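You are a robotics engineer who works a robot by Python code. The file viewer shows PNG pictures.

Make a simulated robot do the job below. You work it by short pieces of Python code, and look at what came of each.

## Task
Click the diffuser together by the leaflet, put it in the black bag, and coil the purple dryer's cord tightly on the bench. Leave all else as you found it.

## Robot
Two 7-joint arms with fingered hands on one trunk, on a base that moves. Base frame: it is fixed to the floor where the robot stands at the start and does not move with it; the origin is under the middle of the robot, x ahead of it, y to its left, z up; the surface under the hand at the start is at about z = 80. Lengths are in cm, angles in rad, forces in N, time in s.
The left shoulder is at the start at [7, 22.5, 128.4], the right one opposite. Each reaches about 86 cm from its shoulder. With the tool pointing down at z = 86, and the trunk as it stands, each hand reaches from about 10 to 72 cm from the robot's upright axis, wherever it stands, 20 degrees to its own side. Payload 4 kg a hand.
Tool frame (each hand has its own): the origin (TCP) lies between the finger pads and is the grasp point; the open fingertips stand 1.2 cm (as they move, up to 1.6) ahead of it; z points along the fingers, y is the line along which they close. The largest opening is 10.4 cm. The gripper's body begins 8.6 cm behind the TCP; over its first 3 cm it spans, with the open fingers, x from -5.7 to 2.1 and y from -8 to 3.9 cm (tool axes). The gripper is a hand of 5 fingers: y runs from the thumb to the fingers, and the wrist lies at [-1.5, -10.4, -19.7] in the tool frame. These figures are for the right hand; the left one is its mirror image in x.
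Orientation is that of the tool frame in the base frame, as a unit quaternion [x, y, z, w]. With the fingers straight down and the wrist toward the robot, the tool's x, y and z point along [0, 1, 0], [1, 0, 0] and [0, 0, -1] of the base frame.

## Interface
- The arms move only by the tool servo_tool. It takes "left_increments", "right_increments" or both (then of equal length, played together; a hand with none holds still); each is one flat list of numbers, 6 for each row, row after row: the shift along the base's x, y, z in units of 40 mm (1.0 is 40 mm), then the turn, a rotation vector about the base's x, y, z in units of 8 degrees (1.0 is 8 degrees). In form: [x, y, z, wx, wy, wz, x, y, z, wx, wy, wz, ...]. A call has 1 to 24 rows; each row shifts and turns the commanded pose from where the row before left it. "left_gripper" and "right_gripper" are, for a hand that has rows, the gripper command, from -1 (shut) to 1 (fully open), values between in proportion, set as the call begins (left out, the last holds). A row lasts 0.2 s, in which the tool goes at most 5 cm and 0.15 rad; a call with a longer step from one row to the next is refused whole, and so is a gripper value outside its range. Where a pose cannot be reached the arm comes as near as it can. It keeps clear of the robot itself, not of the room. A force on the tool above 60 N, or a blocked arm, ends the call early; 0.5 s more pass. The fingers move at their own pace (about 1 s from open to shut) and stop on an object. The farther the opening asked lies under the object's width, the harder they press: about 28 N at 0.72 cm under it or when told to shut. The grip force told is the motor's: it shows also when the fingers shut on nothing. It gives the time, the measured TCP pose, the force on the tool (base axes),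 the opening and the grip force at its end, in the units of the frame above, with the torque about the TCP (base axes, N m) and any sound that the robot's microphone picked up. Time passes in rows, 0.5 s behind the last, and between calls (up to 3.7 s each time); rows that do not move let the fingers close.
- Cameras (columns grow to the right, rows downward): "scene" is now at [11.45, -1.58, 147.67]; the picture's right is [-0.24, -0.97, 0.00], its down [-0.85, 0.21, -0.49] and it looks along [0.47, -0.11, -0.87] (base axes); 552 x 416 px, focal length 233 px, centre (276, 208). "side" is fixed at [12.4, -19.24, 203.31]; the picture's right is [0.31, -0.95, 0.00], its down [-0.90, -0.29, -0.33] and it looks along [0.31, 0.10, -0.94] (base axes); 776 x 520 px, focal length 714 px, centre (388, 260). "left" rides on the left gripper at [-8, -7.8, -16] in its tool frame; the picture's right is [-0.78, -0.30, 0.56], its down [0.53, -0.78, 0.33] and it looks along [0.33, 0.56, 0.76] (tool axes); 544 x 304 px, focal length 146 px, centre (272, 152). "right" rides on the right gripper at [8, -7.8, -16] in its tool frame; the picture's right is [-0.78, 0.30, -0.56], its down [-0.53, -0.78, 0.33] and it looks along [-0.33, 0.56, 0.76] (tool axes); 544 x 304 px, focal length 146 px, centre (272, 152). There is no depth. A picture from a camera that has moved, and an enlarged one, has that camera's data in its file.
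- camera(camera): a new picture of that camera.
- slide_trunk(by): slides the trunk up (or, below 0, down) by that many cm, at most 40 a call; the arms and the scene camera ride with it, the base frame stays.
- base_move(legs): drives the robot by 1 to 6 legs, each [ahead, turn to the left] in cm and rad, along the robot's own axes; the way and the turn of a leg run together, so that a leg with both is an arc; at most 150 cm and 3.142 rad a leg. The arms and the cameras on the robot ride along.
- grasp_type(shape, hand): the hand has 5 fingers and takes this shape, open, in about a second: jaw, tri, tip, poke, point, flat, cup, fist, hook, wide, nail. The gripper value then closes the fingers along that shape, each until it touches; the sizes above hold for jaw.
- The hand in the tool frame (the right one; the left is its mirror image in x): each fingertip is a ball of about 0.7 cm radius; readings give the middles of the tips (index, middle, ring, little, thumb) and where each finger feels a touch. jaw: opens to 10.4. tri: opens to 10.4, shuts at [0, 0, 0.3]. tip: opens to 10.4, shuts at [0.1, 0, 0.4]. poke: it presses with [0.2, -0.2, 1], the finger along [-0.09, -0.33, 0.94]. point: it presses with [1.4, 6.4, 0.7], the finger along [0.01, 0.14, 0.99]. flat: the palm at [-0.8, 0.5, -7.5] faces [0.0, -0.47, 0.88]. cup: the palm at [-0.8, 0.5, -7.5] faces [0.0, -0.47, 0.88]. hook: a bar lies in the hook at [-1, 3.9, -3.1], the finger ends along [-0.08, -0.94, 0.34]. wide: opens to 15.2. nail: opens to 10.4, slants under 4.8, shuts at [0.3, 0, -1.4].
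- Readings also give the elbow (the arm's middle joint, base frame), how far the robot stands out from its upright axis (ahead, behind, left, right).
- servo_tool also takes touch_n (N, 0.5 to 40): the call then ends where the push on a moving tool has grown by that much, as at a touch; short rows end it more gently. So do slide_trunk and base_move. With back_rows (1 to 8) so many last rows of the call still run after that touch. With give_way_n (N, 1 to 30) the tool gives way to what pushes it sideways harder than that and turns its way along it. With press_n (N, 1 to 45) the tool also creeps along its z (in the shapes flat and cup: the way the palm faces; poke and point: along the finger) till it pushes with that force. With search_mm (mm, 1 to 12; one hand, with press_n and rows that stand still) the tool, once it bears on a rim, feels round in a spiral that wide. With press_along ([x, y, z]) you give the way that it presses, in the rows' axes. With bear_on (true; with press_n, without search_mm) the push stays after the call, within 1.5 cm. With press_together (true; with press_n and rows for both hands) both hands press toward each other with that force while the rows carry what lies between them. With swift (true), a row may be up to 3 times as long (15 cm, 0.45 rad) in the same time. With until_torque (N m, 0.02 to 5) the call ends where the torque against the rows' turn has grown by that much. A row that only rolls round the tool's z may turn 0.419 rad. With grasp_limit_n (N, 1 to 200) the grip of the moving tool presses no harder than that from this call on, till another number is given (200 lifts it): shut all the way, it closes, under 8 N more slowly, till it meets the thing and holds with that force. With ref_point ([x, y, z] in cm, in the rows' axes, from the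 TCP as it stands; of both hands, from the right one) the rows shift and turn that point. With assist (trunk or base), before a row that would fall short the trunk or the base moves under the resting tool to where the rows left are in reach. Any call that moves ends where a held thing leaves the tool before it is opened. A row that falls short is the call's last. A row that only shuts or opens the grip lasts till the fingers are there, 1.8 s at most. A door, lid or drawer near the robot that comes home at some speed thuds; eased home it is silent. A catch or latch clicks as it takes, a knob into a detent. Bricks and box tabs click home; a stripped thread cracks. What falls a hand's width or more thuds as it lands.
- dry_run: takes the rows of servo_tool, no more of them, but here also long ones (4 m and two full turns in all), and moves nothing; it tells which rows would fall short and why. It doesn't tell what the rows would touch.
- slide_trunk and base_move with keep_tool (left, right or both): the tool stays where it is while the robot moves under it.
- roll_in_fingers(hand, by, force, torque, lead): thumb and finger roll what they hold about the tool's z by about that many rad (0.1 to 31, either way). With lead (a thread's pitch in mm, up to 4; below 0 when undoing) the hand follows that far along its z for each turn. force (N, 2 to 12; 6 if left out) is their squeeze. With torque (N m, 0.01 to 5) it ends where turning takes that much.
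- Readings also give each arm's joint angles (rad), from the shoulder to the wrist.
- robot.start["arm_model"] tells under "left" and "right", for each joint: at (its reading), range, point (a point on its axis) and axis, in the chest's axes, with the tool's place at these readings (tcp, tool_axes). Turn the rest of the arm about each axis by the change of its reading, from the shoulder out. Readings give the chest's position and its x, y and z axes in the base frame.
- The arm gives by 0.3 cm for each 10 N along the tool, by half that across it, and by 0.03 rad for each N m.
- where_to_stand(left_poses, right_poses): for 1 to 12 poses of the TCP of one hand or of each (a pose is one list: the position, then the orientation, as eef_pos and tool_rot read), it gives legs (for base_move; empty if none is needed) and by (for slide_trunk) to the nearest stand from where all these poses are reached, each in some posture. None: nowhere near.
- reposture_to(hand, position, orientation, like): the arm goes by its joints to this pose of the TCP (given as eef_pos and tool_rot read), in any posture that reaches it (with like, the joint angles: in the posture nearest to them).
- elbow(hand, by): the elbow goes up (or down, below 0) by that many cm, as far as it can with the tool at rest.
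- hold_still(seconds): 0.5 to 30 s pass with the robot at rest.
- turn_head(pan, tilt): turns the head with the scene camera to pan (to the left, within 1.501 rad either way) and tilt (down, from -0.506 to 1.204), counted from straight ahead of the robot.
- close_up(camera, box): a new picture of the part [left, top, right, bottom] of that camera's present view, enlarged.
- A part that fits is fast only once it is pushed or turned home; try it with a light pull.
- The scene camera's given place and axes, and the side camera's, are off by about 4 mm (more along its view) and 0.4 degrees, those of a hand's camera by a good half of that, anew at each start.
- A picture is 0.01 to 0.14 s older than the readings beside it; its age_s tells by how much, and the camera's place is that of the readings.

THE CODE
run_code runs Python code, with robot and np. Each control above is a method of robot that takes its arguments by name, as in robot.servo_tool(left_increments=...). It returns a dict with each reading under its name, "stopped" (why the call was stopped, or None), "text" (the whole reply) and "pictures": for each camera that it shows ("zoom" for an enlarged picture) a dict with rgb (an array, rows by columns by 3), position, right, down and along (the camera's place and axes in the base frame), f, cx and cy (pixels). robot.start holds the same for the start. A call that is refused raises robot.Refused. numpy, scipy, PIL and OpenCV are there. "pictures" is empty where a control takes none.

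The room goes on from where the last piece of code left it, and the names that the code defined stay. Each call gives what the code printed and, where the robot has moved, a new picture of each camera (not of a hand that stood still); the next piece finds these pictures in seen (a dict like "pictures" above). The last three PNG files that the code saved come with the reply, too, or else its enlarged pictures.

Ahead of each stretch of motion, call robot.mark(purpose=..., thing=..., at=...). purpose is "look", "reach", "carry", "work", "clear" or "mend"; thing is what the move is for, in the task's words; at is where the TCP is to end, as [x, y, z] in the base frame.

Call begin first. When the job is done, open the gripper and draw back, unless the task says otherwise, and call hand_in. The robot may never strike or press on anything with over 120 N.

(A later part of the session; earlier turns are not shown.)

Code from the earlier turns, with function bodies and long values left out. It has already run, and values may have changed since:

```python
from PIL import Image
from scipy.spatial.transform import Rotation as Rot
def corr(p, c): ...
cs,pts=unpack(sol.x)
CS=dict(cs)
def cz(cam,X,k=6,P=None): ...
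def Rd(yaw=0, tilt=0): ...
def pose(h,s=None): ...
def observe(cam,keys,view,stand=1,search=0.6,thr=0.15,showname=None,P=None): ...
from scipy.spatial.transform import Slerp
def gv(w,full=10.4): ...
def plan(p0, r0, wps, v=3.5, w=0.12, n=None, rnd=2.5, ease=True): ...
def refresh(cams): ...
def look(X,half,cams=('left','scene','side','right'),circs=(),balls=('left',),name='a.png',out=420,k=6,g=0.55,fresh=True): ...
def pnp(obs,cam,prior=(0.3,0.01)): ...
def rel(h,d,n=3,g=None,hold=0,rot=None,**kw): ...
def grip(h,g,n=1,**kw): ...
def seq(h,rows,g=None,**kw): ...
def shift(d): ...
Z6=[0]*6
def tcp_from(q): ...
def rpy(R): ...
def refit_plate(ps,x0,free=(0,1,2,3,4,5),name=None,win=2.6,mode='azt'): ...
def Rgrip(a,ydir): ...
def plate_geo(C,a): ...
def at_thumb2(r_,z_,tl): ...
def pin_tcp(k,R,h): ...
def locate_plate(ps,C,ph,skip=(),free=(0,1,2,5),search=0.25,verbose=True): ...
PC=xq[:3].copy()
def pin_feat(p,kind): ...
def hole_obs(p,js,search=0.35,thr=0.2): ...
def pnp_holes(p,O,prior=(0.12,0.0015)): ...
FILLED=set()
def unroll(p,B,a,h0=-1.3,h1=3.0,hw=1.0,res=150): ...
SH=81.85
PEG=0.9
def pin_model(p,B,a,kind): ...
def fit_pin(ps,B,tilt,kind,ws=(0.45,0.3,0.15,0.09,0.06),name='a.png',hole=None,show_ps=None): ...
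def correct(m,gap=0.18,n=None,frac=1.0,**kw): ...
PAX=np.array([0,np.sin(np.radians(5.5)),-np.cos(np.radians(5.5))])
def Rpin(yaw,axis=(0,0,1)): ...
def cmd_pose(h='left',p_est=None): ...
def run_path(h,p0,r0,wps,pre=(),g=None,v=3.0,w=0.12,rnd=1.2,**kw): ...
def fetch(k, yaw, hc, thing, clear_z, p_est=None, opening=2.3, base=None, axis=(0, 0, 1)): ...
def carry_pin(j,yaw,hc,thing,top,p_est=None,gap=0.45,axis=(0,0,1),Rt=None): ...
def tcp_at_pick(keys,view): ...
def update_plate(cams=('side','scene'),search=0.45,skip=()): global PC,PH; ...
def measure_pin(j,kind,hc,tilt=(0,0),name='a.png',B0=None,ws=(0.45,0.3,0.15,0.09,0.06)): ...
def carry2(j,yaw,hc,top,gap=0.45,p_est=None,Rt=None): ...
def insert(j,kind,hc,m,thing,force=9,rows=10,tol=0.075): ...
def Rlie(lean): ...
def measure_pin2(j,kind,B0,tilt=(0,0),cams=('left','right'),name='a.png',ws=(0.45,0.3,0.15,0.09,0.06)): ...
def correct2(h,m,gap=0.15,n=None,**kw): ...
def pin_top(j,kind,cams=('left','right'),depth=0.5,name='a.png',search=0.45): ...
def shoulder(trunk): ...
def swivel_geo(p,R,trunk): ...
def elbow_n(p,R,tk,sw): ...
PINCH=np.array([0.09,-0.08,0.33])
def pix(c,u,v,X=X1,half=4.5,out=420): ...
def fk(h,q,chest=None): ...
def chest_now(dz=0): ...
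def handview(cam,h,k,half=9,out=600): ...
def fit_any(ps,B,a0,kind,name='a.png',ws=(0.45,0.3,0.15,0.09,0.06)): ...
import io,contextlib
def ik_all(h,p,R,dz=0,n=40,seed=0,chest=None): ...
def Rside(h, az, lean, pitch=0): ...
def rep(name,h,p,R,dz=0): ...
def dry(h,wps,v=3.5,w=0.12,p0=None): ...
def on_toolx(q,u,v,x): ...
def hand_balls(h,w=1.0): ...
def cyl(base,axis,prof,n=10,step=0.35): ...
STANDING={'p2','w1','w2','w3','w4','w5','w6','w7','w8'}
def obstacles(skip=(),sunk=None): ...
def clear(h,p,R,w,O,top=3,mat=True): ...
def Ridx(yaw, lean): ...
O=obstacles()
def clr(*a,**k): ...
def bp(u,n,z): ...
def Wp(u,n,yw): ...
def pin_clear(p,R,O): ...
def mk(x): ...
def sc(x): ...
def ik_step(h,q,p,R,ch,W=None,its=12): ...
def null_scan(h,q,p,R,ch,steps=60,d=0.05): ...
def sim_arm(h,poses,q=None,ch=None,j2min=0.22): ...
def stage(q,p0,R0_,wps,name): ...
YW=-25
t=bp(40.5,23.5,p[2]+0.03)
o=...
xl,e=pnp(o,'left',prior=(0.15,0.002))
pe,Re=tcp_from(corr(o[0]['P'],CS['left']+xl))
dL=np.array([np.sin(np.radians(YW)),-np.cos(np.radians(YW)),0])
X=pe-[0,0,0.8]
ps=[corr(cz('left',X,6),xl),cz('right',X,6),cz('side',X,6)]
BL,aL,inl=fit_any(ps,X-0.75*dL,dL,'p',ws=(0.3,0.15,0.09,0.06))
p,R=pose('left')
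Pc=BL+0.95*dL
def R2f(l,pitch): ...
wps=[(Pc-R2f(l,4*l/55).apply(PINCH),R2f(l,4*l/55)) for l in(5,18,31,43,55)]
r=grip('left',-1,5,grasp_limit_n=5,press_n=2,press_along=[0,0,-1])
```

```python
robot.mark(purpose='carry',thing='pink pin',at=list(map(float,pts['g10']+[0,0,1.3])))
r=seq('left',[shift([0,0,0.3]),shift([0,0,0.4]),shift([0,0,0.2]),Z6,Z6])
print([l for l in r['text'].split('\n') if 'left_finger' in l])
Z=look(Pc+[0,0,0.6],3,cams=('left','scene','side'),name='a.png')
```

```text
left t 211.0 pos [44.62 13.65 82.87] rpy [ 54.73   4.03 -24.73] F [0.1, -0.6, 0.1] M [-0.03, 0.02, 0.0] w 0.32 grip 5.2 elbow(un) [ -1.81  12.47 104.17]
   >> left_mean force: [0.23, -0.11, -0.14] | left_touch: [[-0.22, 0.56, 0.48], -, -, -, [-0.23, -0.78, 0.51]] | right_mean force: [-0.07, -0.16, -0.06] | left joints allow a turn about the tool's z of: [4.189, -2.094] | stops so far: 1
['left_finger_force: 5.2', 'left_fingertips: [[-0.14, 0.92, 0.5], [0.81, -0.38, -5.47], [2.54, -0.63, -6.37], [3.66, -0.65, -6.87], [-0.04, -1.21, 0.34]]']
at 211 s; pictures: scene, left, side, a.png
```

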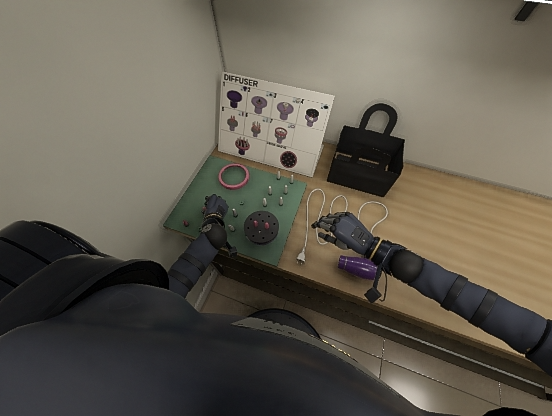

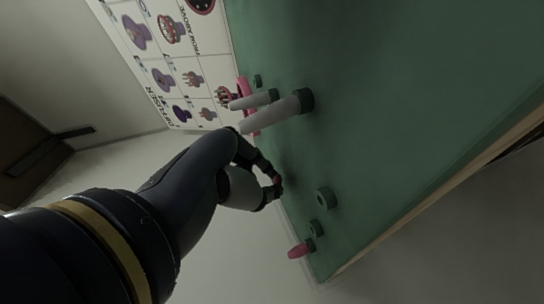

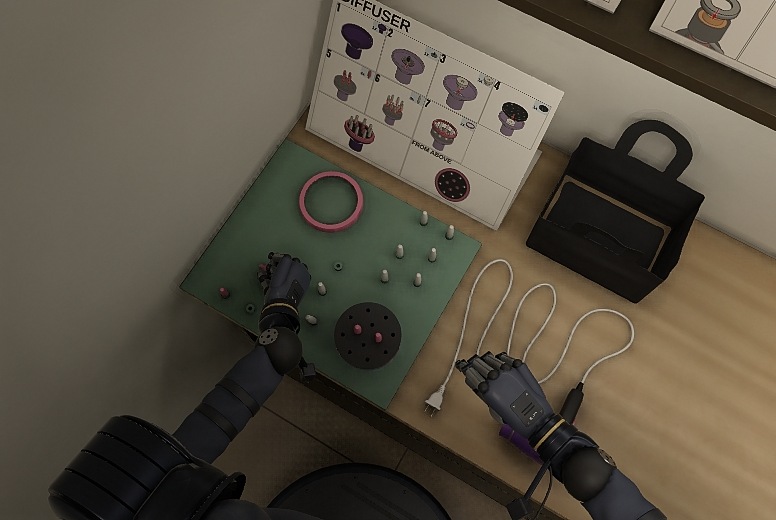

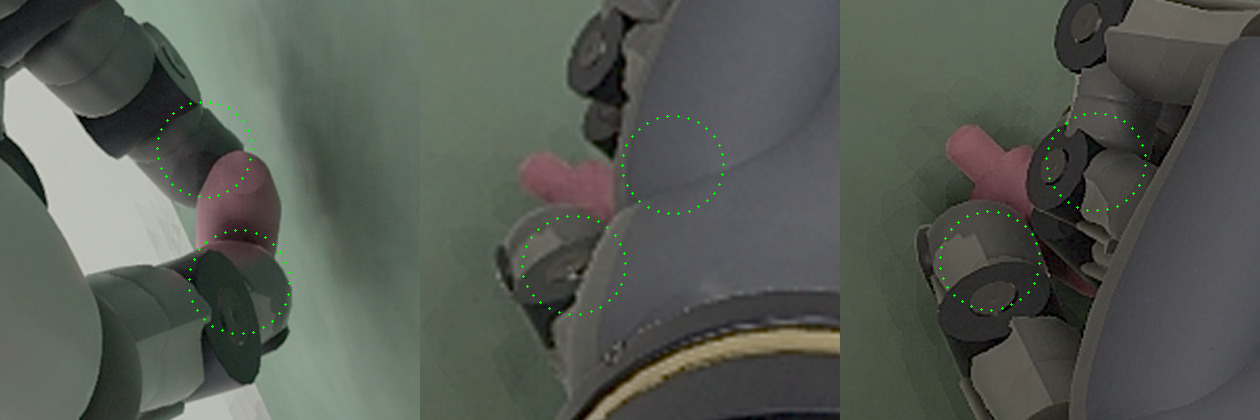

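```python
ref_img=cz('left',pose('left')[0],6)
p,R=pose('left')
def check(h,PL,w,O,q=None,mat=True):
    c=min((clr(h,a,b,w,O,top=1,mat=mat)[0] for a,b in PL),key=lambda c:c[1]); q,E=sim_arm(h,PL,q)
    print('min clear',c,'elbow n max',E[:,1].max().round(1),'ik err',E[:,3].max().round(2)); return c[1],E[:,1].max()
pa=bp(41,20.5,85.6); Ra=Ridx(-17,5)
wps=[(p+[0,0,1.2],R),(pa,Ra)]
c,en=check('left',plan(p,R,wps,3,0.12,None,1.2),1.0,O)
pin_before=Z['left']
if c>0.7 and en<25:
    r=run_path('left',p,R,wps,v=3,w=0.12)
    print([l for l in r['text'].split('\n') if 'left_finger' in l])
    pn,Rn=pose('left')
    Z2=look(pn+Rn.apply([0,0,0.4]),3,cams=('left','scene','side','right'),name='a.png',balls=())
```

```text
min clear ('w7', 1.74, [-0.9, 3.0, -7.7]) elbow n max 20.9 ik err 0.0
left t 213.5 pos [44.46 11.06 85.79] rpy [  5.07  -0.47 -17.04] F [-0.7, -0.2, -0.6] M [-0.02, 0.03, -0.01] w 0.54 grip 4.9 elbow(un) [ -0.71  20.96 106.93]
   >> left_touch: [[-0.3, 0.43, 0.41], -, -, -, [-0.17, -0.6, 0.54]] | left joints allow a turn about the tool's z of: [3.491, -1.047] | stops so far: 1
['left_finger_force: 4.9', 'left_fingertips: [[-0.16, 0.95, 0.41], [0.81, -0.38, -5.47], [2.48, -0.48, -6.38], [3.66, -0.65, -6.87], [0.03, -1.09, 0.35]]']
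at 213 s; pictures: scene, left, side, a.png
```

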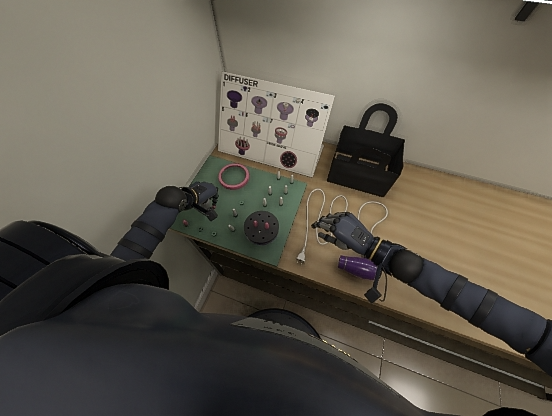

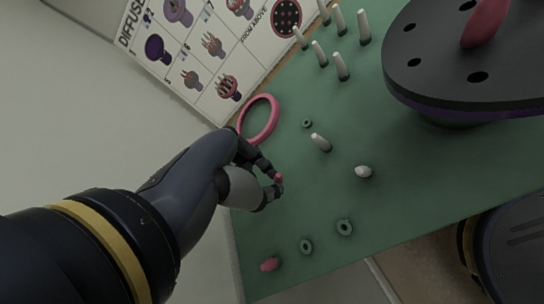

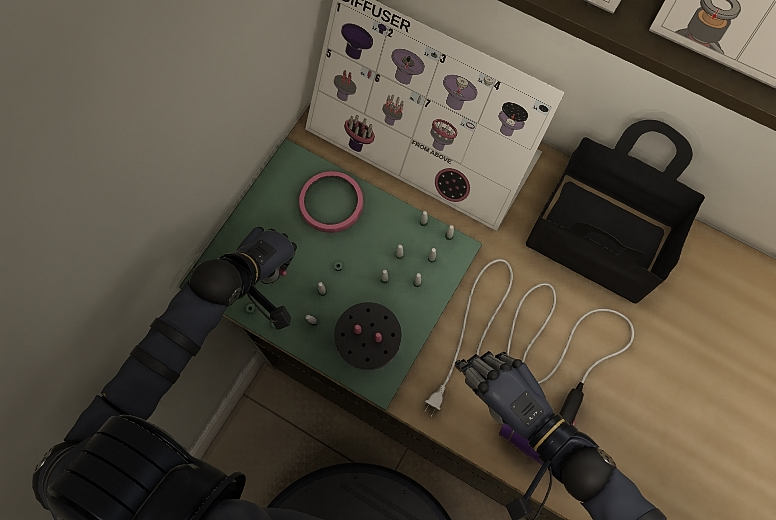

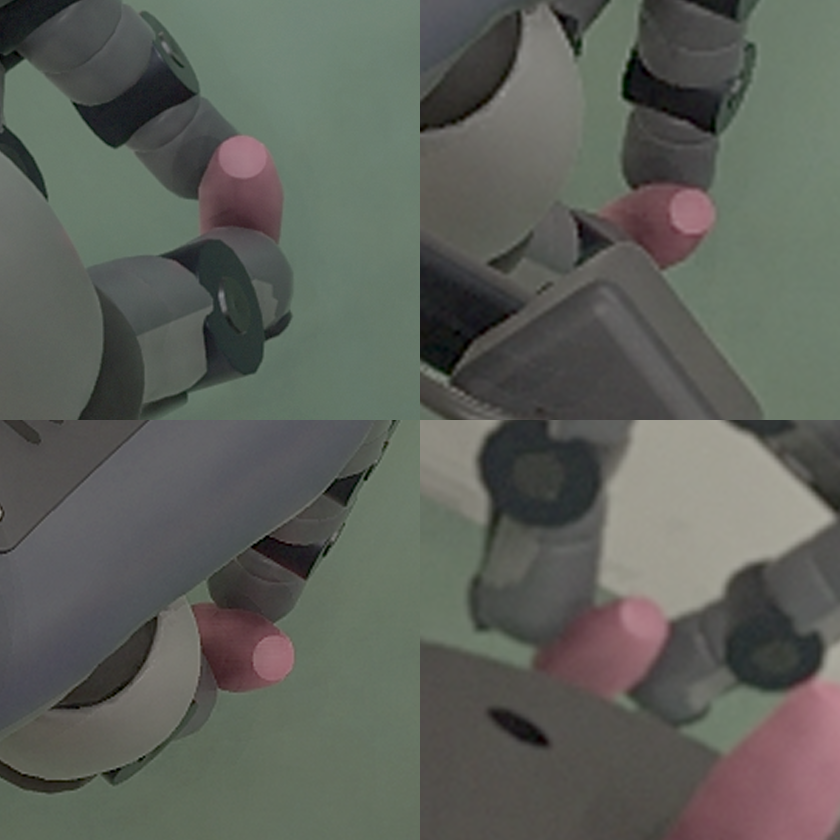

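```python
with contextlib.redirect_stdout(io.StringIO()): o=observe('left',['p2','w7','w5','w6','w3','w4','w1','w2'],'v_drop',thr=0.2)
xl,e=pnp(o,'left',prior=(0.15,0.002)); pe,Re=tcp_from(corr(o[0]['P'],CS['left']+xl)); print(len(o),e,pe)
a0=Re.apply([-0.574,0,-0.819]); X=pe+Re.apply([-0.2,-0.08,0.55])
ps=[corr(cz('left',X,6),xl),cz('scene',X,6),cz('side',X,6)]
B_,a_,inl=fit_any(ps,X-0.95*a0,a0,'p',ws=(0.3,0.15,0.09,0.06))
Bt=Re.inv().apply(B_-pe); at_=Re.inv().apply(a_); print(Bt,at_,inl)
now=cz('left',pose('left')[0],6)
Image.fromarray(np.hstack([ref_img['rgb'],now['rgb']])).save('b.png')
```

```text
6 0.004152640666174844 [44.5  10.99 85.67]
[ 0.29 -0.17  1.34] [-0.59  0.09 -0.8 ] [39, 28, 33]
at 213 s; pictures: a.png, b.png
```

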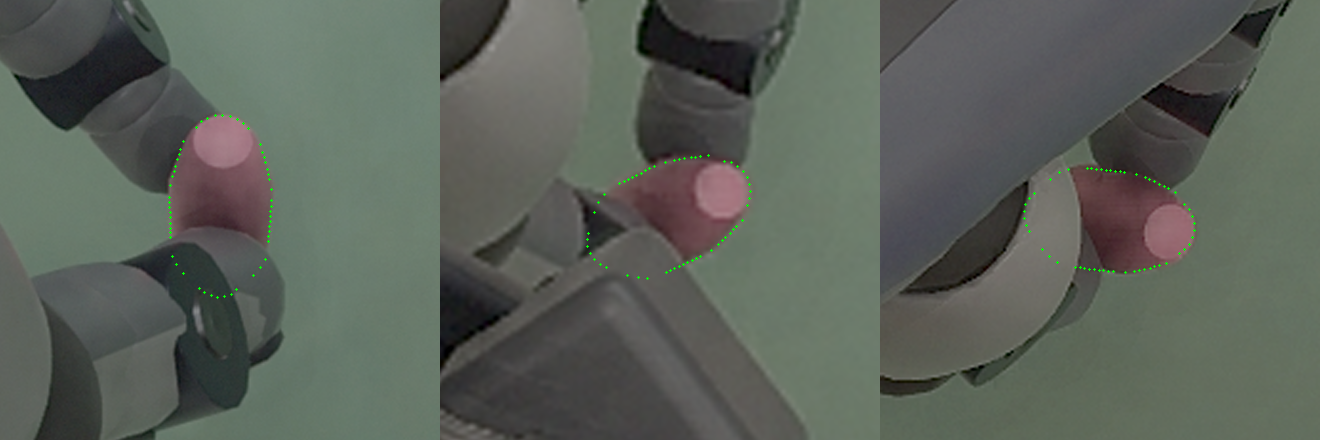

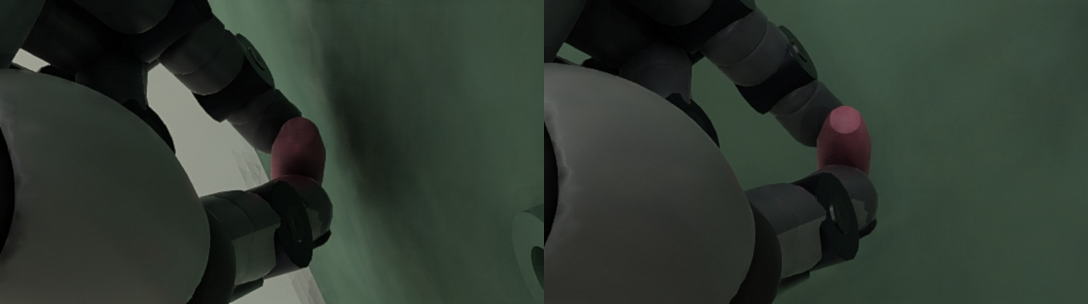

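```python
p,R=pose('left'); H=pts['g10']
def upright(R_,a_tool):
    a=R_.apply(a_tool); c=np.cross(a,[0,0,1]); s=np.linalg.norm(c); return Rot.from_rotvec(c/max(s,1e-9)*np.arctan2(s,a[2]))*R_
R3=upright(Ridx(-10,-35),at_); t=H+[0,0,PEG+0.45]-R3.apply(Bt)
print(t,clr('left',t-[0,0,0.9],R3,1.0,O,mat=False))
sl=Slerp([0,1],Rot.concatenate([R,R3]))
wps=[(bp(39.5,16.5,91),sl(0.4)),(bp(36.8,8,94.6),sl(0.85)),(t+[0,0,2.3],R3),(t,R3)]
c,en=check('left',plan(pe,R,wps,3,0.12,None,1.2),1.0,O)
if c>0.5 and en<25:
    r=run_path('left',pe,R,wps)
    print([l for l in r['text'].split('\n') if 'left_finger' in l])
    m=measure_pin(10,'p',1.0,B0=H+[0,0,PEG+0.45])
```

```text
[35.86 -6.82 92.14] [('g9', 0.19, [-0.2, 1.9, -0.8]), ('bowl', 0.66, [0.0, -1.2, 0.3]), ('g11', 0.88, [0.0, 1.1, 0.4])]
min clear ('g9', 0.56, [-0.1, 1.5, -0.2]) elbow n max 21.8 ik err 0.0
left t 216.2 pos [35.78 -7.   92.17] rpy [-36.17  -5.03 -10.15] F [-0.1, 0.0, 0.0] M [0.02, -0.04, 0.02] w 0.46 grip 4.4 elbow(un) [ -6.78  14.03 105.9 ]
   >> left_touch: [[-0.3, 0.55, 0.61], -, -, -, [-0.18, -0.54, 0.45]] | left joints allow a turn about the tool's z of: [3.491, -0.698] | stops so far: 1
['left_finger_force: 4.4', 'left_fingertips: [[-0.11, 0.92, 0.38], [0.81, -0.38, -5.47], [2.48, -0.48, -6.38], [3.66, -0.65, -6.87], [-0.03, -1.22, 0.25]]']
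cams [-0.06  0.01  0.1 ] 5 5 [0.1  0.05 0.01] 6 9 tcp [35.76 -6.9  92.11] 
 tip-hole [ 0.06 -0.18  0.5 ] tilt [-4.96  2.2 ] inl [40, 51] | in tool [ 0.2  -0.05  1.32] [-32.7   -0.13]
at 216 s; pictures: scene, left, side, a.png
```

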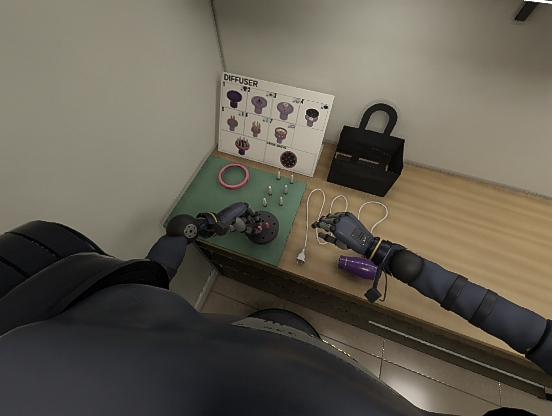

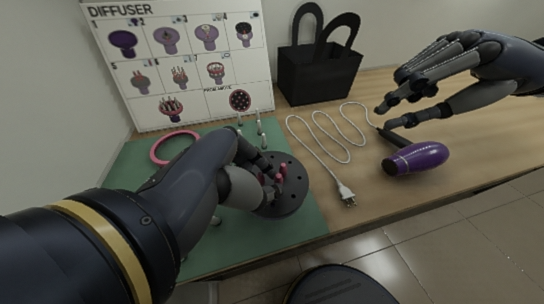

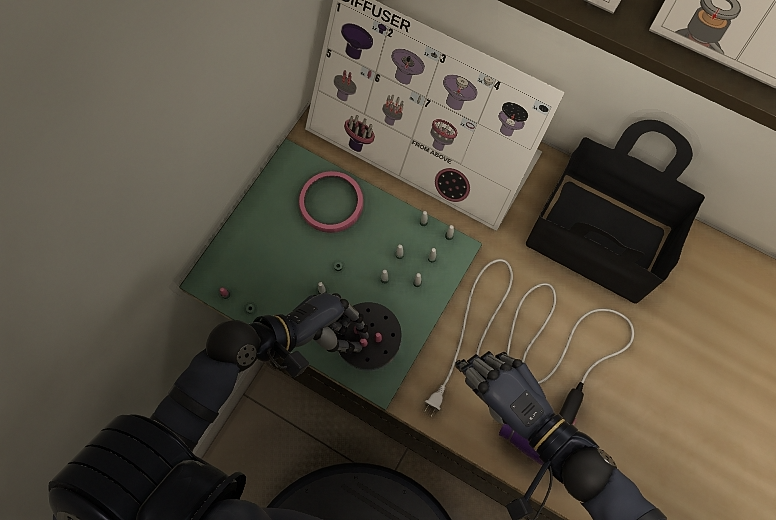

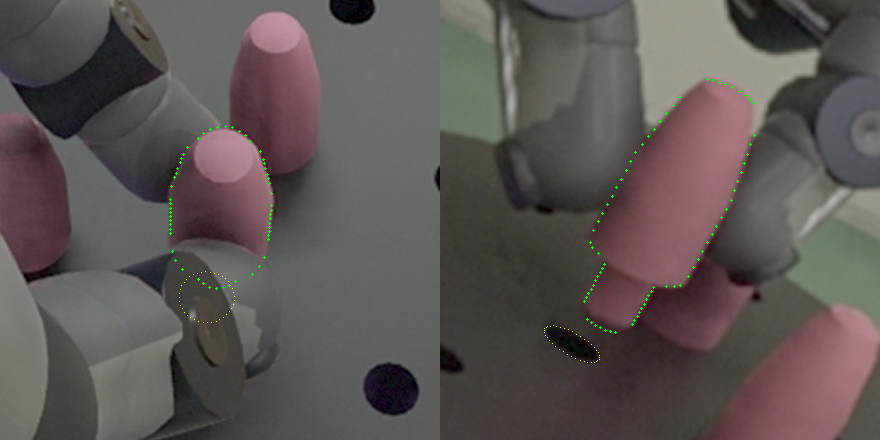

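```python
def corr_pose(m,gap,dyaw=0):
    a=m['a']; c=np.cross(a,[0,0,1]); s=np.linalg.norm(c); D=Rot.from_euler('z',dyaw,degrees=True)*Rot.from_rotvec(c/max(s,1e-9)*np.arcsin(s))
    return m['H']+[0,0,gap]+D.apply(m['tcp']-m['tip']),D
best=None
for dy in(0,-4,-8,-12):
    new,D=corr_pose(m,-0.45,dy); c=clr('left',new,D*m['R'],1.0,O,mat=False); print(dy,c)
    if best is None or c[0][1]>best[0]+0.03: best=(c[0][1],dy)
new,D=corr_pose(m,0.15,best[1])
r=rel('left',new-m['tcp'],n=3,rot=D.as_rotvec())
m=measure_pin(10,'p',1.0,B0=H+[0,0,PEG+0.18],ws=(0.25,0.15,0.09,0.06))
```

```text
0 [('g9', 0.14, [-0.2, 1.9, -0.8]), ('bowl', 0.69, [0.0, 1.1, 0.4]), ('g11', 0.89, [0.0, 1.1, 0.4])]
-4 [('g9', 0.28, [-0.2, 1.9, -0.8]), ('bowl', 0.71, [0.0, 1.1, 0.4]), ('g11', 0.8, [0.0, 1.1, 0.4])]
-8 [('g9', 0.41, [-0.2, 1.9, -0.8]), ('bowl', 0.71, [0.0, 1.1, 0.4]), ('g11', 0.72, [0.0, 1.1, 0.4])]
-12 [('g9', 0.51, [0.9, 1.0, -2.9]), ('g11', 0.64, [0.0, 1.1, 0.4]), ('bowl', 0.7, [0.0, 1.1, 0.4])]
left t 217.2 pos [36.09 -6.74 91.89] rpy [-34.79   0.31 -22.48] F [-0.2, -0.2, 0.1] M [0.02, 0.01, 0.01] w 0.46 grip 5.5 elbow(un) [ -2.22  18.73 106.45]
   >> left_touch: [[-0.36, 0.5, 0.54], -, -, -, [-0.18, -0.65, 0.51]] | left joints allow a turn about the tool's z of: [3.316, -1.571] | stops so far: 1
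cams [-0.06  0.02  0.06] 5 5 [0.13 0.03 0.02] 7 9 tcp [36.01 -6.76 91.82] 
 tip-hole [0.01 0.08 0.19] tilt [ 0.02 -0.15] inl [40, 43] | in tool [ 0.2  -0.06  1.31] [-32.83  -0.21]
at 217 s; pictures: scene, left, side, a.png
```

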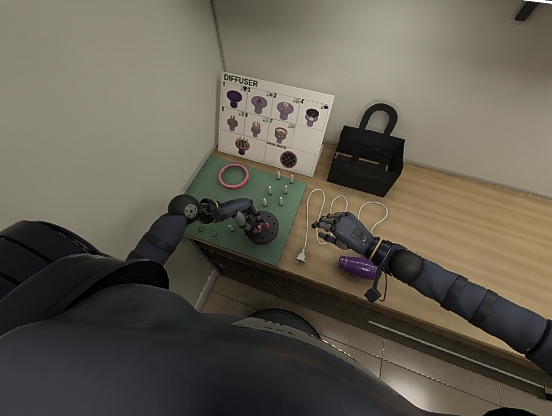

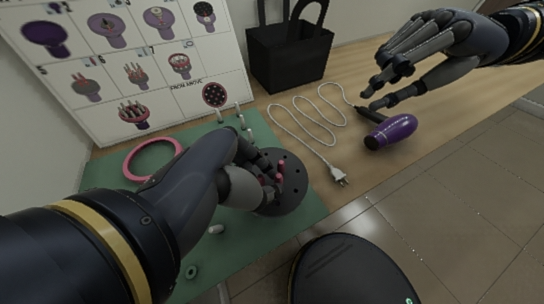

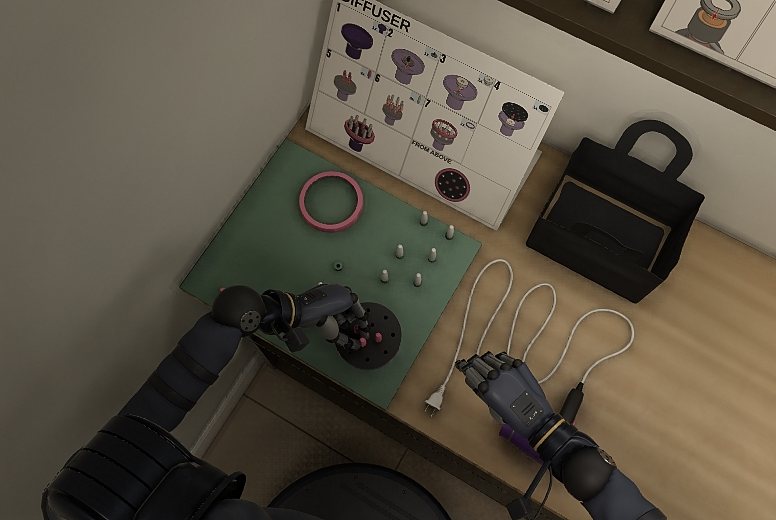

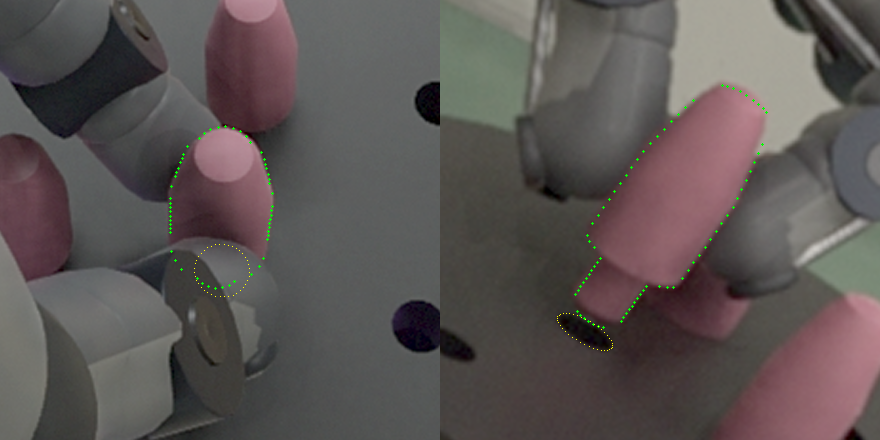

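```python
robot.mark(purpose='work',thing='pink pin',at=list(map(float,m['tcp']-[0,0,1.1])))
r=seq('left',[shift([-0.01,-0.07,-0.08])]+[shift([0,0,-0.11])]*5,touch_n=3.5)
print([l for l in r['text'].split('\n') if 'left_finger' in l])
m=measure_pin(10,'p',1.0,B0=H+[0,0,PEG-0.3],ws=(0.25,0.15,0.09,0.06))
```

```text
left t 218.9 pos [36.05 -6.85 91.29] rpy [-34.86   0.27 -22.3 ] F [0.6, 0.4, 2.9] M [0.01, 0.0, 0.03] w 0.38 grip 4.9 elbow(un) [ -2.41  18.42 105.95]
   >> left_touch: [[-0.24, 0.56, 0.59], -, -, -, [-0.28, -0.56, 0.49]] | left joints allow a turn about the tool's z of: [3.316, -1.571] | stops so far: 1
['left_finger_force: 4.9', 'left_fingertips: [[-0.17, 0.97, 0.44], [0.88, -0.28, -5.5], [2.52, -0.65, -6.18], [3.73, -0.67, -6.7], [0.01, -1.13, 0.26]]']
cams [ 0.02 -0.05  0.12] 5 5 [0.2  0.01 0.14] 6 8 tcp [36.07 -6.88 91.24] 
 tip-hole [ 0.02 -0.01 -0.27] tilt [ 3.23 -1.88] inl [42, 44] | in tool [ 0.13 -0.07  1.22] [-33.04   3.46]
at 219 s; pictures: scene, left, side, a.png
```

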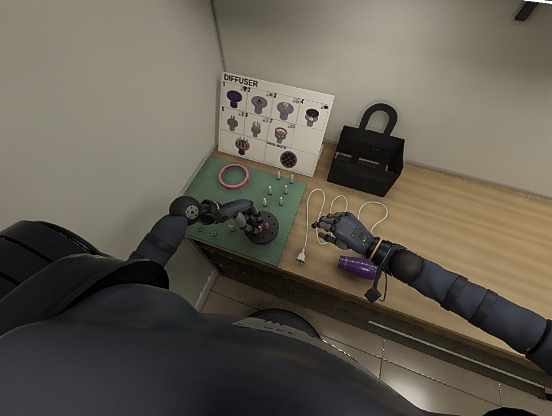

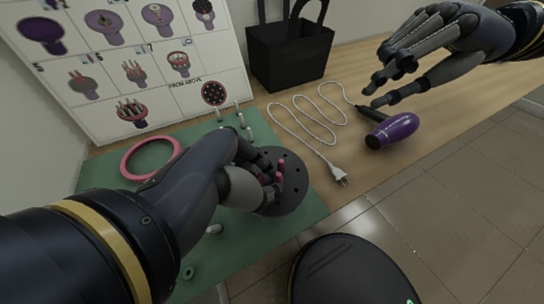

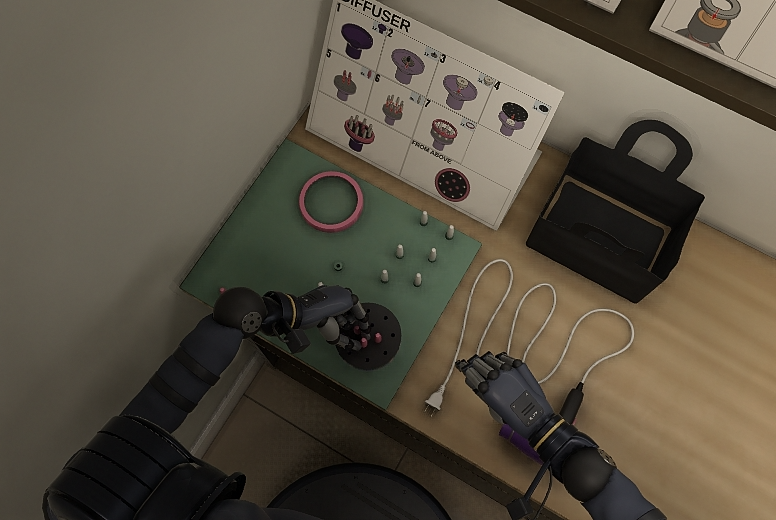

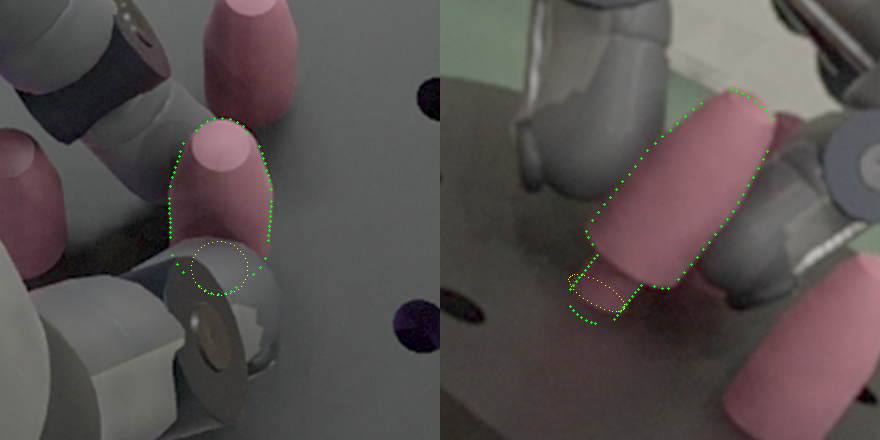

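```python
r=seq('left',[shift([-0.08,0.05,-0.04])]+[shift([0,0,-0.08])]*3,touch_n=2.5)
print([l for l in r['text'].split('\n') if 'left_finger' in l])
m=measure_pin(10,'p',1.0,B0=H+[0,0,PEG-0.4],ws=(0.25,0.15,0.09,0.06))
```

```text
left t 220.5 pos [36.04 -6.8  91.11] rpy [-34.8    0.36 -22.33] F [0.9, 0.0, 2.0] M [0.0, 0.02, 0.0] w 0.64 grip 5.0 elbow(un) [ -2.3   18.47 106.3 ]
   >> left_touch: [[-0.26, 0.49, 0.55], -, -, -, [-0.35, -0.63, 0.43]] | left joints allow a turn about the tool's z of: [3.316, -1.571] | stops so far: 1 | stopped in row 4 (left hand): the force on the tool changed by as much as was asked; the commanded pose now lies on the row's line, as far along as the tool got
   STOPPED: stopped in row 4 (left hand): the force on the tool changed by as much as was asked; the commanded pose now lies on the row's line, as far along as the tool got
['left_finger_force: 5.0', 'left_fingertips: [[-0.07, 0.9, 0.43], [0.85, -0.35, -5.64], [2.51, -0.53, -6.41], [3.71, -0.61, -6.84], [0.01, -1.13, 0.26]]']
cams [ 0.   -0.11  0.08] 5 5 [0.15 0.06 0.06] 6 8 tcp [36.07 -6.79 91.12] 
 tip-hole [ 0.02 -0.05 -0.38] tilt [2.26 2.53] inl [37, 42] | in tool [ 0.07 -0.06  1.25] [-29.9    0.85]
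at 220 s; pictures: scene, side, a.png
```

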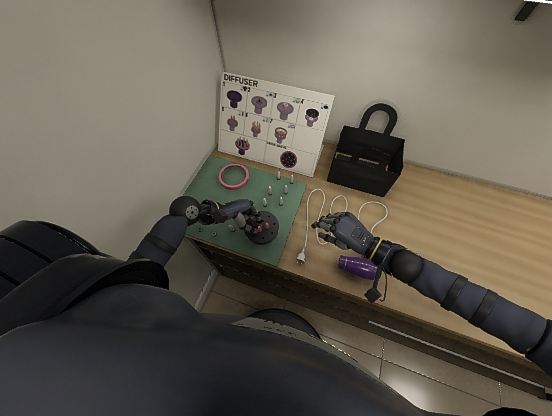

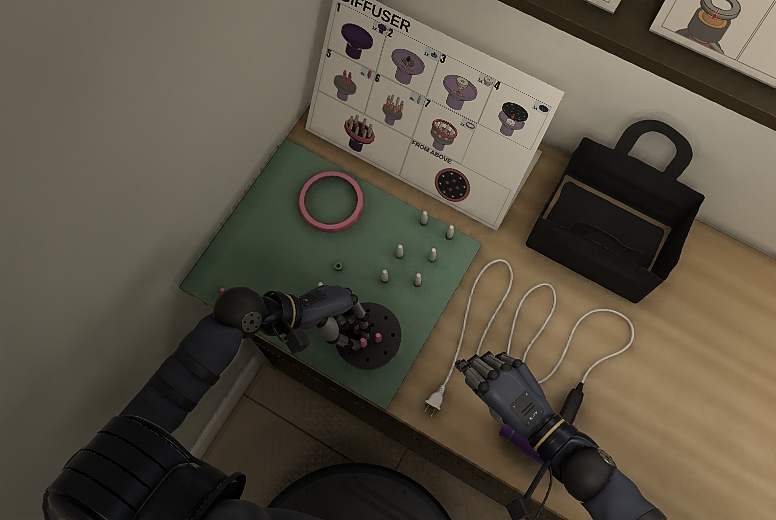

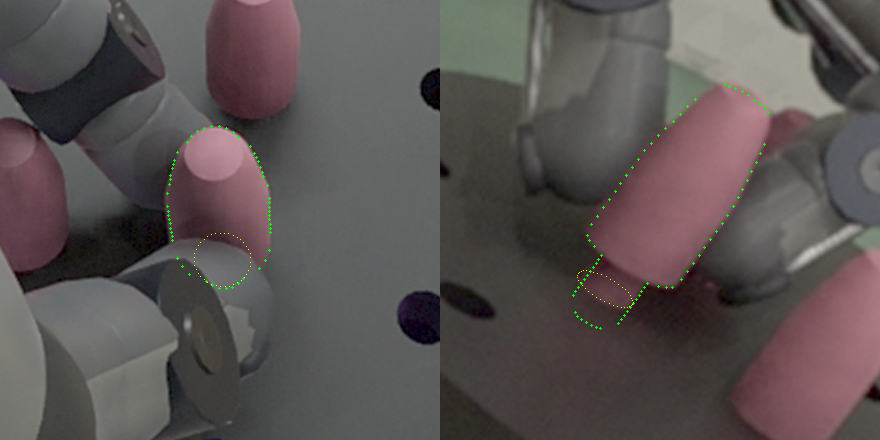

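```python
PUSH=np.array([0.05,-0.2,0.98])
top=m['B']+m['a']*2.31; p,R=m['tcp']-[0,0,0.06],pose('left')[1]; R4=Rd(-8)
t=top+[0,0,0.7]-R4.apply(PUSH); sl=Slerp([0,1],Rot.concatenate([R,R4]))
c0=p+R.apply(PINCH)
wps=[(c0+[0,0,1.2]-sl(0.15).apply(PINCH),sl(0.15)),(t,R4)]
check('left',plan(p,R,wps,2,0.12,None,0.6),1.7,O,mat=False)
r=run_path('left',p,R,wps,pre=[Z6,Z6],g=gv(1.8),v=2,rnd=0.6)
r=grip('left',-1,1,grasp_limit_n=6)
def plate_cams(j,cams=('left','right')):
    free=[k for k in range(12) if k not in FILLED and k!=j]; refresh(list(cams)); out={}
    for c in cams:
        pw=cz(c,PC,3.6 if c=='left' else 5); x,n1,n2=pnp_holes(pw,hole_obs(pw,free,search=0.6,thr=0.16)); out[c]=(pw,x,n2)
    return out
pc=plate_cams(10); pe,Re=tcp_from(corr(pc['left'][0],pc['left'][1]))
ps=[corr(cz(c,H+[0,0,2.2],6),pc[c][1]) for c in pc]
B_,a_,inl=fit_pin(ps,m['B'],m['a'][:2],'p',hole=H,ws=(0.25,0.15,0.09,0.06)); top=B_+2.31*a_
print(B_-H,np.degrees(a_[:2]),inl,'top in tool',Re.inv().apply(top-pe))
```

```text
min clear ('g11', 0.61, [0.0, 1.4, 0.4]) elbow n max 18.3 ik err 0.0
left t 223.8 pos [35.98 -7.29 94.15] rpy [ 0.01 -0.16 -8.03] F [0.0, -0.3, 0.4] M [0.01, 0.01, -0.02] w 1.74 grip 0.0 elbow(un) [ -1.41  12.07 103.93]
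   >> left joints allow a turn about the tool's z of: [5.061, -0.698] | stops so far: 1
left t 229.3 pos [35.99 -7.28 94.14] rpy [-0.06 -0.25 -8.11] F [-0.3, -0.3, -1.3] M [0.01, -0.02, 0.01] w 0.0 grip 6.2 elbow(un) [ -1.41  12.07 103.93]
   >> left_mean force: [0.04, 0.04, -0.08] | right_mean force: [-0.03, 0.01, 0.07] | left joints allow a turn about the tool's z of: [5.061, -0.698] | stops so far: 1
[0.04 0.02 0.51] [3.32 2.54] [31, 50] top in tool [ 0.15 -0.09  1.72]
at 230 s; pictures: scene, left, side, a.png
```

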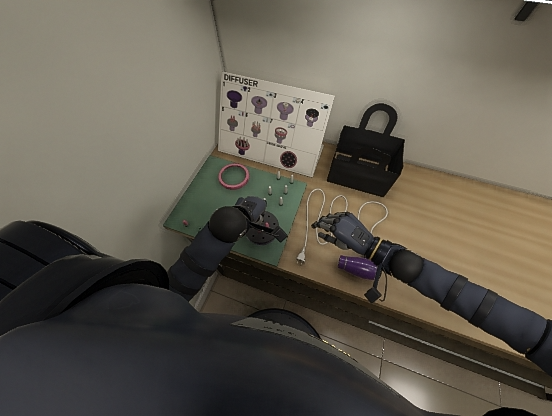

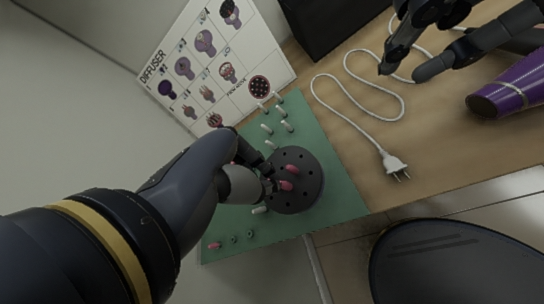

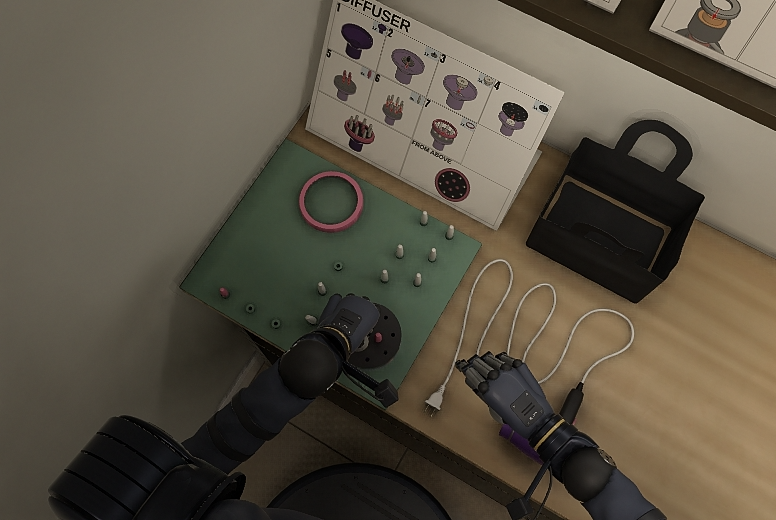

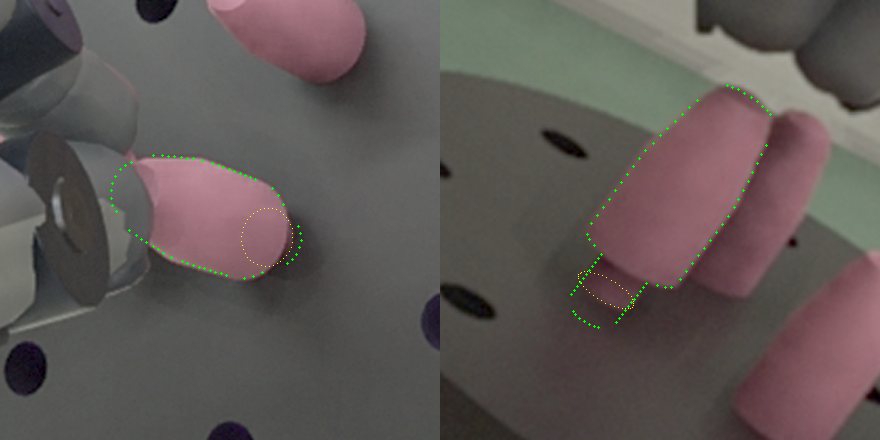

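```python
r=seq('left',[shift([0,0,-0.35]),shift([0,0,-0.25])]+[Z6]*9,press_n=11,press_along=[0,0,-1])
pc=plate_cams(10); pe,Re=tcp_from(corr(pc['left'][0],pc['left'][1]))
ps=[corr(cz(c,H+[0,0,2.0],6),pc[c][1]) for c in pc]
B_,a_,inl=fit_pin(ps,H+[0,0,0.05],(0,0),'p',hole=H,ws=(0.25,0.15,0.09,0.06))
print(B_-H,np.degrees(a_[:2]),inl,pe)
```

```text
left t 232.9 pos [36.12 -7.28 92.67] rpy [-0.04 -0.57 -8.03] F [0.4, 1.0, 11.0] M [-0.02, 0.01, -0.03] w 0.0 grip 6.2 elbow(un) [ -1.98  12.08 103.87]
   >> left_mean force: [-0.61, 0.19, 9.32] | left_touch: [-, -, -, -, [0.07, -0.22, 0.65]] | right_mean force: [0.0, -0.15, 0.03] | left joints allow a turn about the tool's z of: [5.061, -0.524] | heard: snap | stops so far: 1
[ 0.05  0.04 -0.01] [-4.05 -8.36] [32, 21] [35.96 -7.46 92.69]
at 233 s; pictures: scene, left, side, a.png
```

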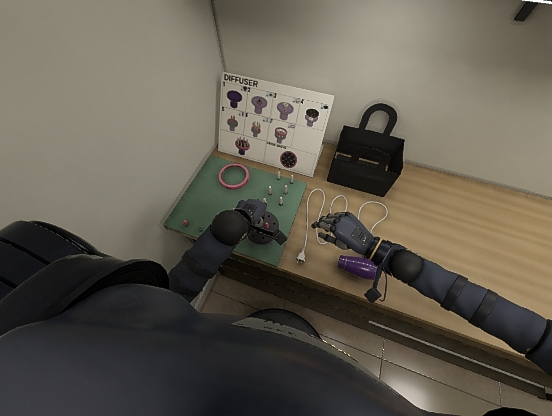

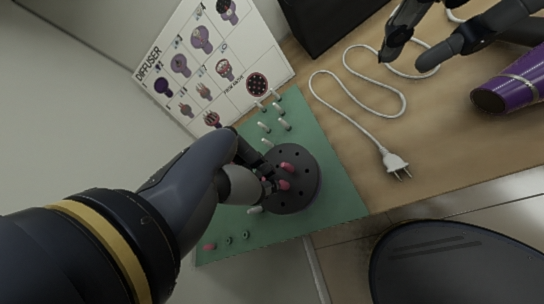

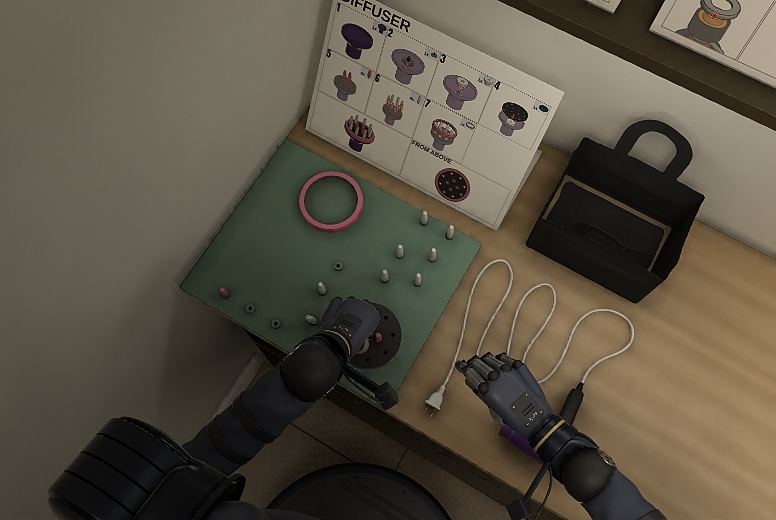

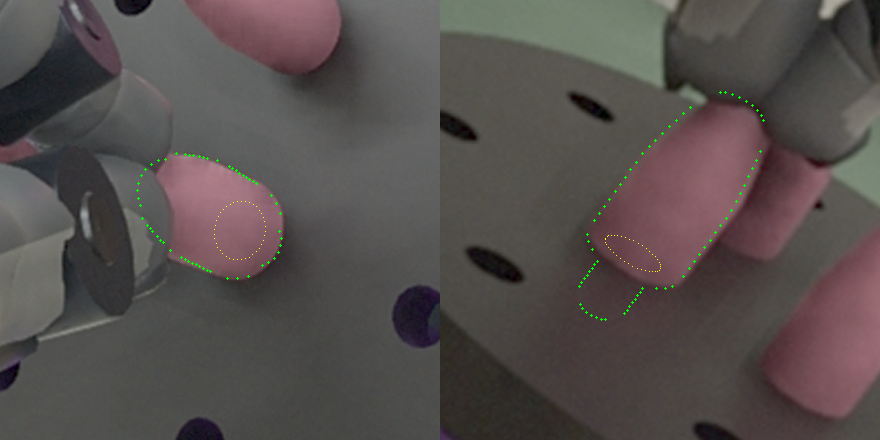

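```python
FILLED.add(10); print(PAX)
PAX=np.array([0,np.sin(np.radians(3.5)),-np.cos(np.radians(3.5))])*np.array([1,np.sign(PAX[1]),np.sign(-PAX[2])]) if abs(PAX[1])>0.01 else PAX
print(PAX,rpy(Rpin(0)) if callable(rpy) else '')
def fetch2(k,yaw,hc,thing,clear_z,p_est=None,opening=2.3,base=None,axis=(0,0,1),pre_open=True,dry=False):
    p,R=cmd_pose('left',p_est); Rk=Rpin(yaw,axis); axis=np.array(axis,float)
    B=np.array([*pts[k][:2],SH]) if base is None else np.array(base)
    t=B+axis*hc-Rk.apply(PINCH)
    pre=[shift([0,0,0.25]),shift([0,0,0.1])]; p1=p+[0,0,0.35]
    a=p1.copy(); a[2]=max(clear_z,p1[2]+0.8)
    dirv=(t-a)*[1,1,0]; L=np.linalg.norm(dirv); dirv/=L
    b=a+dirv*min(L-1,max(7.5,L*0.5)); b[2]=max(clear_z,p1[2])
    sl=Slerp([0,1],Rot.concatenate([R,Rk]))
    wp=[(a,R),(b,sl(0.7)),(t+axis*4.5,Rk),(t,Rk)]
    O_=obstacles(skip=(k,'h'+k)); PL=plan(p1,R,wp,3,0.12,None,1.2)
    c,en=check('left',PL[2:],opening,O_)
    if dry or c<0.3 or en>25.5: return None,t
    robot.mark(purpose='reach',thing=thing,at=list(map(float,t)))
    return run_path('left',p1,R,wp,pre=pre,g=gv(opening),grasp_limit_n=5),t
for yw in(0,10,20): print(yw); fetch2('p2',yw,1.25,'pink pin',94.2,p_est=pe,dry=True)
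```

```text
[ 0.   0.1 -1. ]
[ 0.    0.06 -1.  ] [ 0.  -3.5  0. ]
0
min clear ('wall', 2.72, []) elbow n max 24.5 ik err 0.0
10
min clear ('wall', 2.68, []) elbow n max 21.4 ik err 0.0
20
min clear ('wall', 2.78, []) elbow n max 18.4 ik err 0.0
at 233 s; pictures: none, as the robot has not moved
```

```python
r,t=fetch2('p2',10,1.25,'pink pin',94.2,p_est=pe)
pe=tcp_at_pick(['p2','w7','w5','w6','w3','w4','w1','w2'],'v_p2')
print(t-pe,pose('left')[1].inv().apply(t-pe),r['stands out'])
Z=look(pts['p2']+[0,0,-1],3,cams=('left','scene','side'),name='a.png')
```

```text
min clear ('wall', 2.68, []) elbow n max 21.4 ik err 0.0
left t 236.5 pos [38.54 19.85 83.14] rpy [ 0.22 -3.11  9.9 ] F [-0.2, 0.7, -0.2] M [0.0, 0.04, 0.02] w 2.3 grip 0.1 elbow(un) [ -7.82  20.54 109.4 ]
   >> left joints allow a turn about the tool's z of: [0.698, -1.222] | stops so far: 1
few marks
[ 0.02 -0.15  0.29] [-0.15  0.01 -0.29] [45.0, 27.0, 51.3, 51.8]
at 237 s; pictures: scene, left, side, a.png
```

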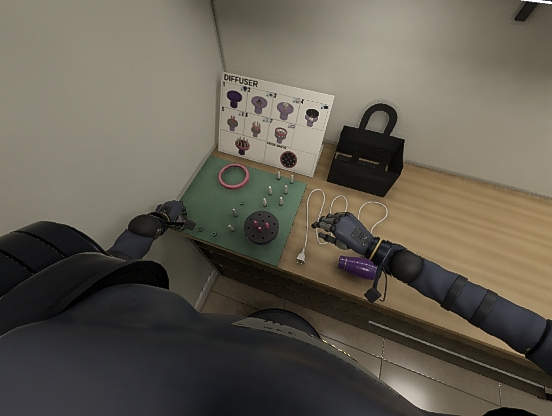

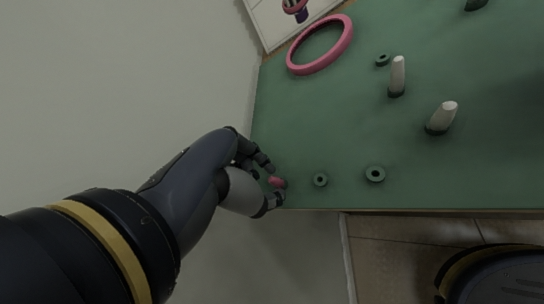

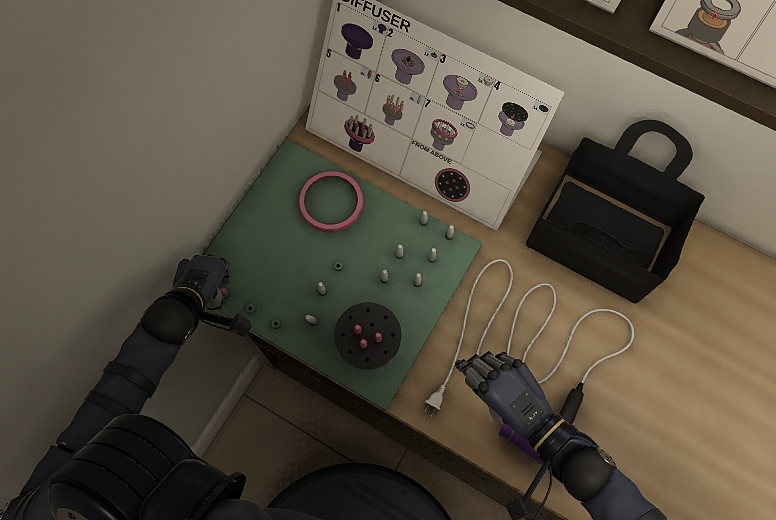

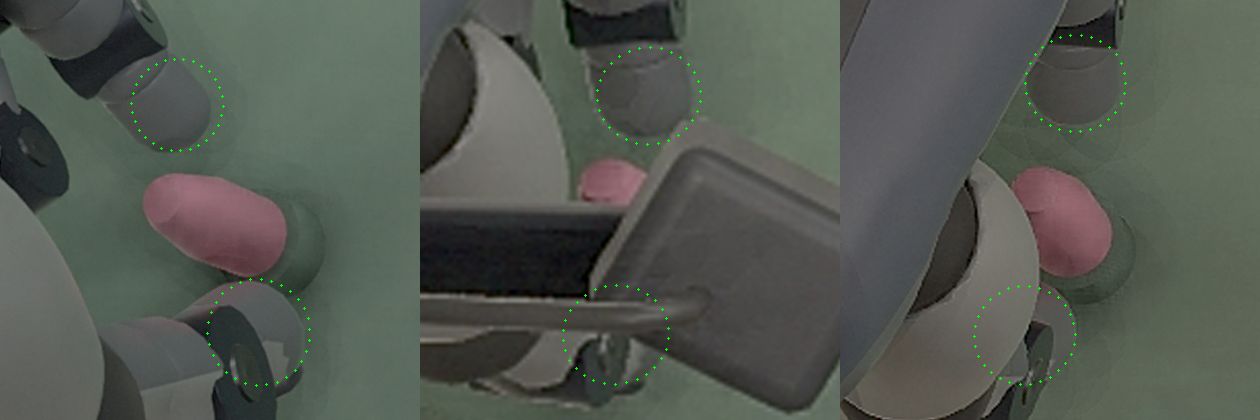

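```python
for k in ['p1','p2','p3','p4']+['w%d'%i for i in range(1,9)]: pts['h'+k]=np.array([*pts[k][:2],SH])
def marks(): return [k for k in STANDING if k!='w8']+['h'+k for k in ['p1','p2','p3','p4']+['w%d'%i for i in range(1,9)] if k not in STANDING]
refresh(['left']); o=observe('left',marks(),'v',thr=0.2,showname='a.png')
x_,e=pnp(o,'left',prior=(0.15,0.002)); pe,Re=tcp_from(corr(o[0]['P'],CS['left']+x_)); print(pe,e,len(o),t-pe,Re.inv().apply(t-pe))
```

```text
left p2 0.17 [-0.03  0.13]
left w7 0.33 [-0.1   0.11]
left hp1 0.57 [-0.21  0.17]
left hp3 0.54 [-0.1   0.11]
left hp4 0.58 [-0.11  0.14]
[38.69 19.85 83.21] 0.027591731385020964 4 [-0.12 -0.15  0.23] [-0.13 -0.14 -0.23]
at 237 s; pictures: a.png
```

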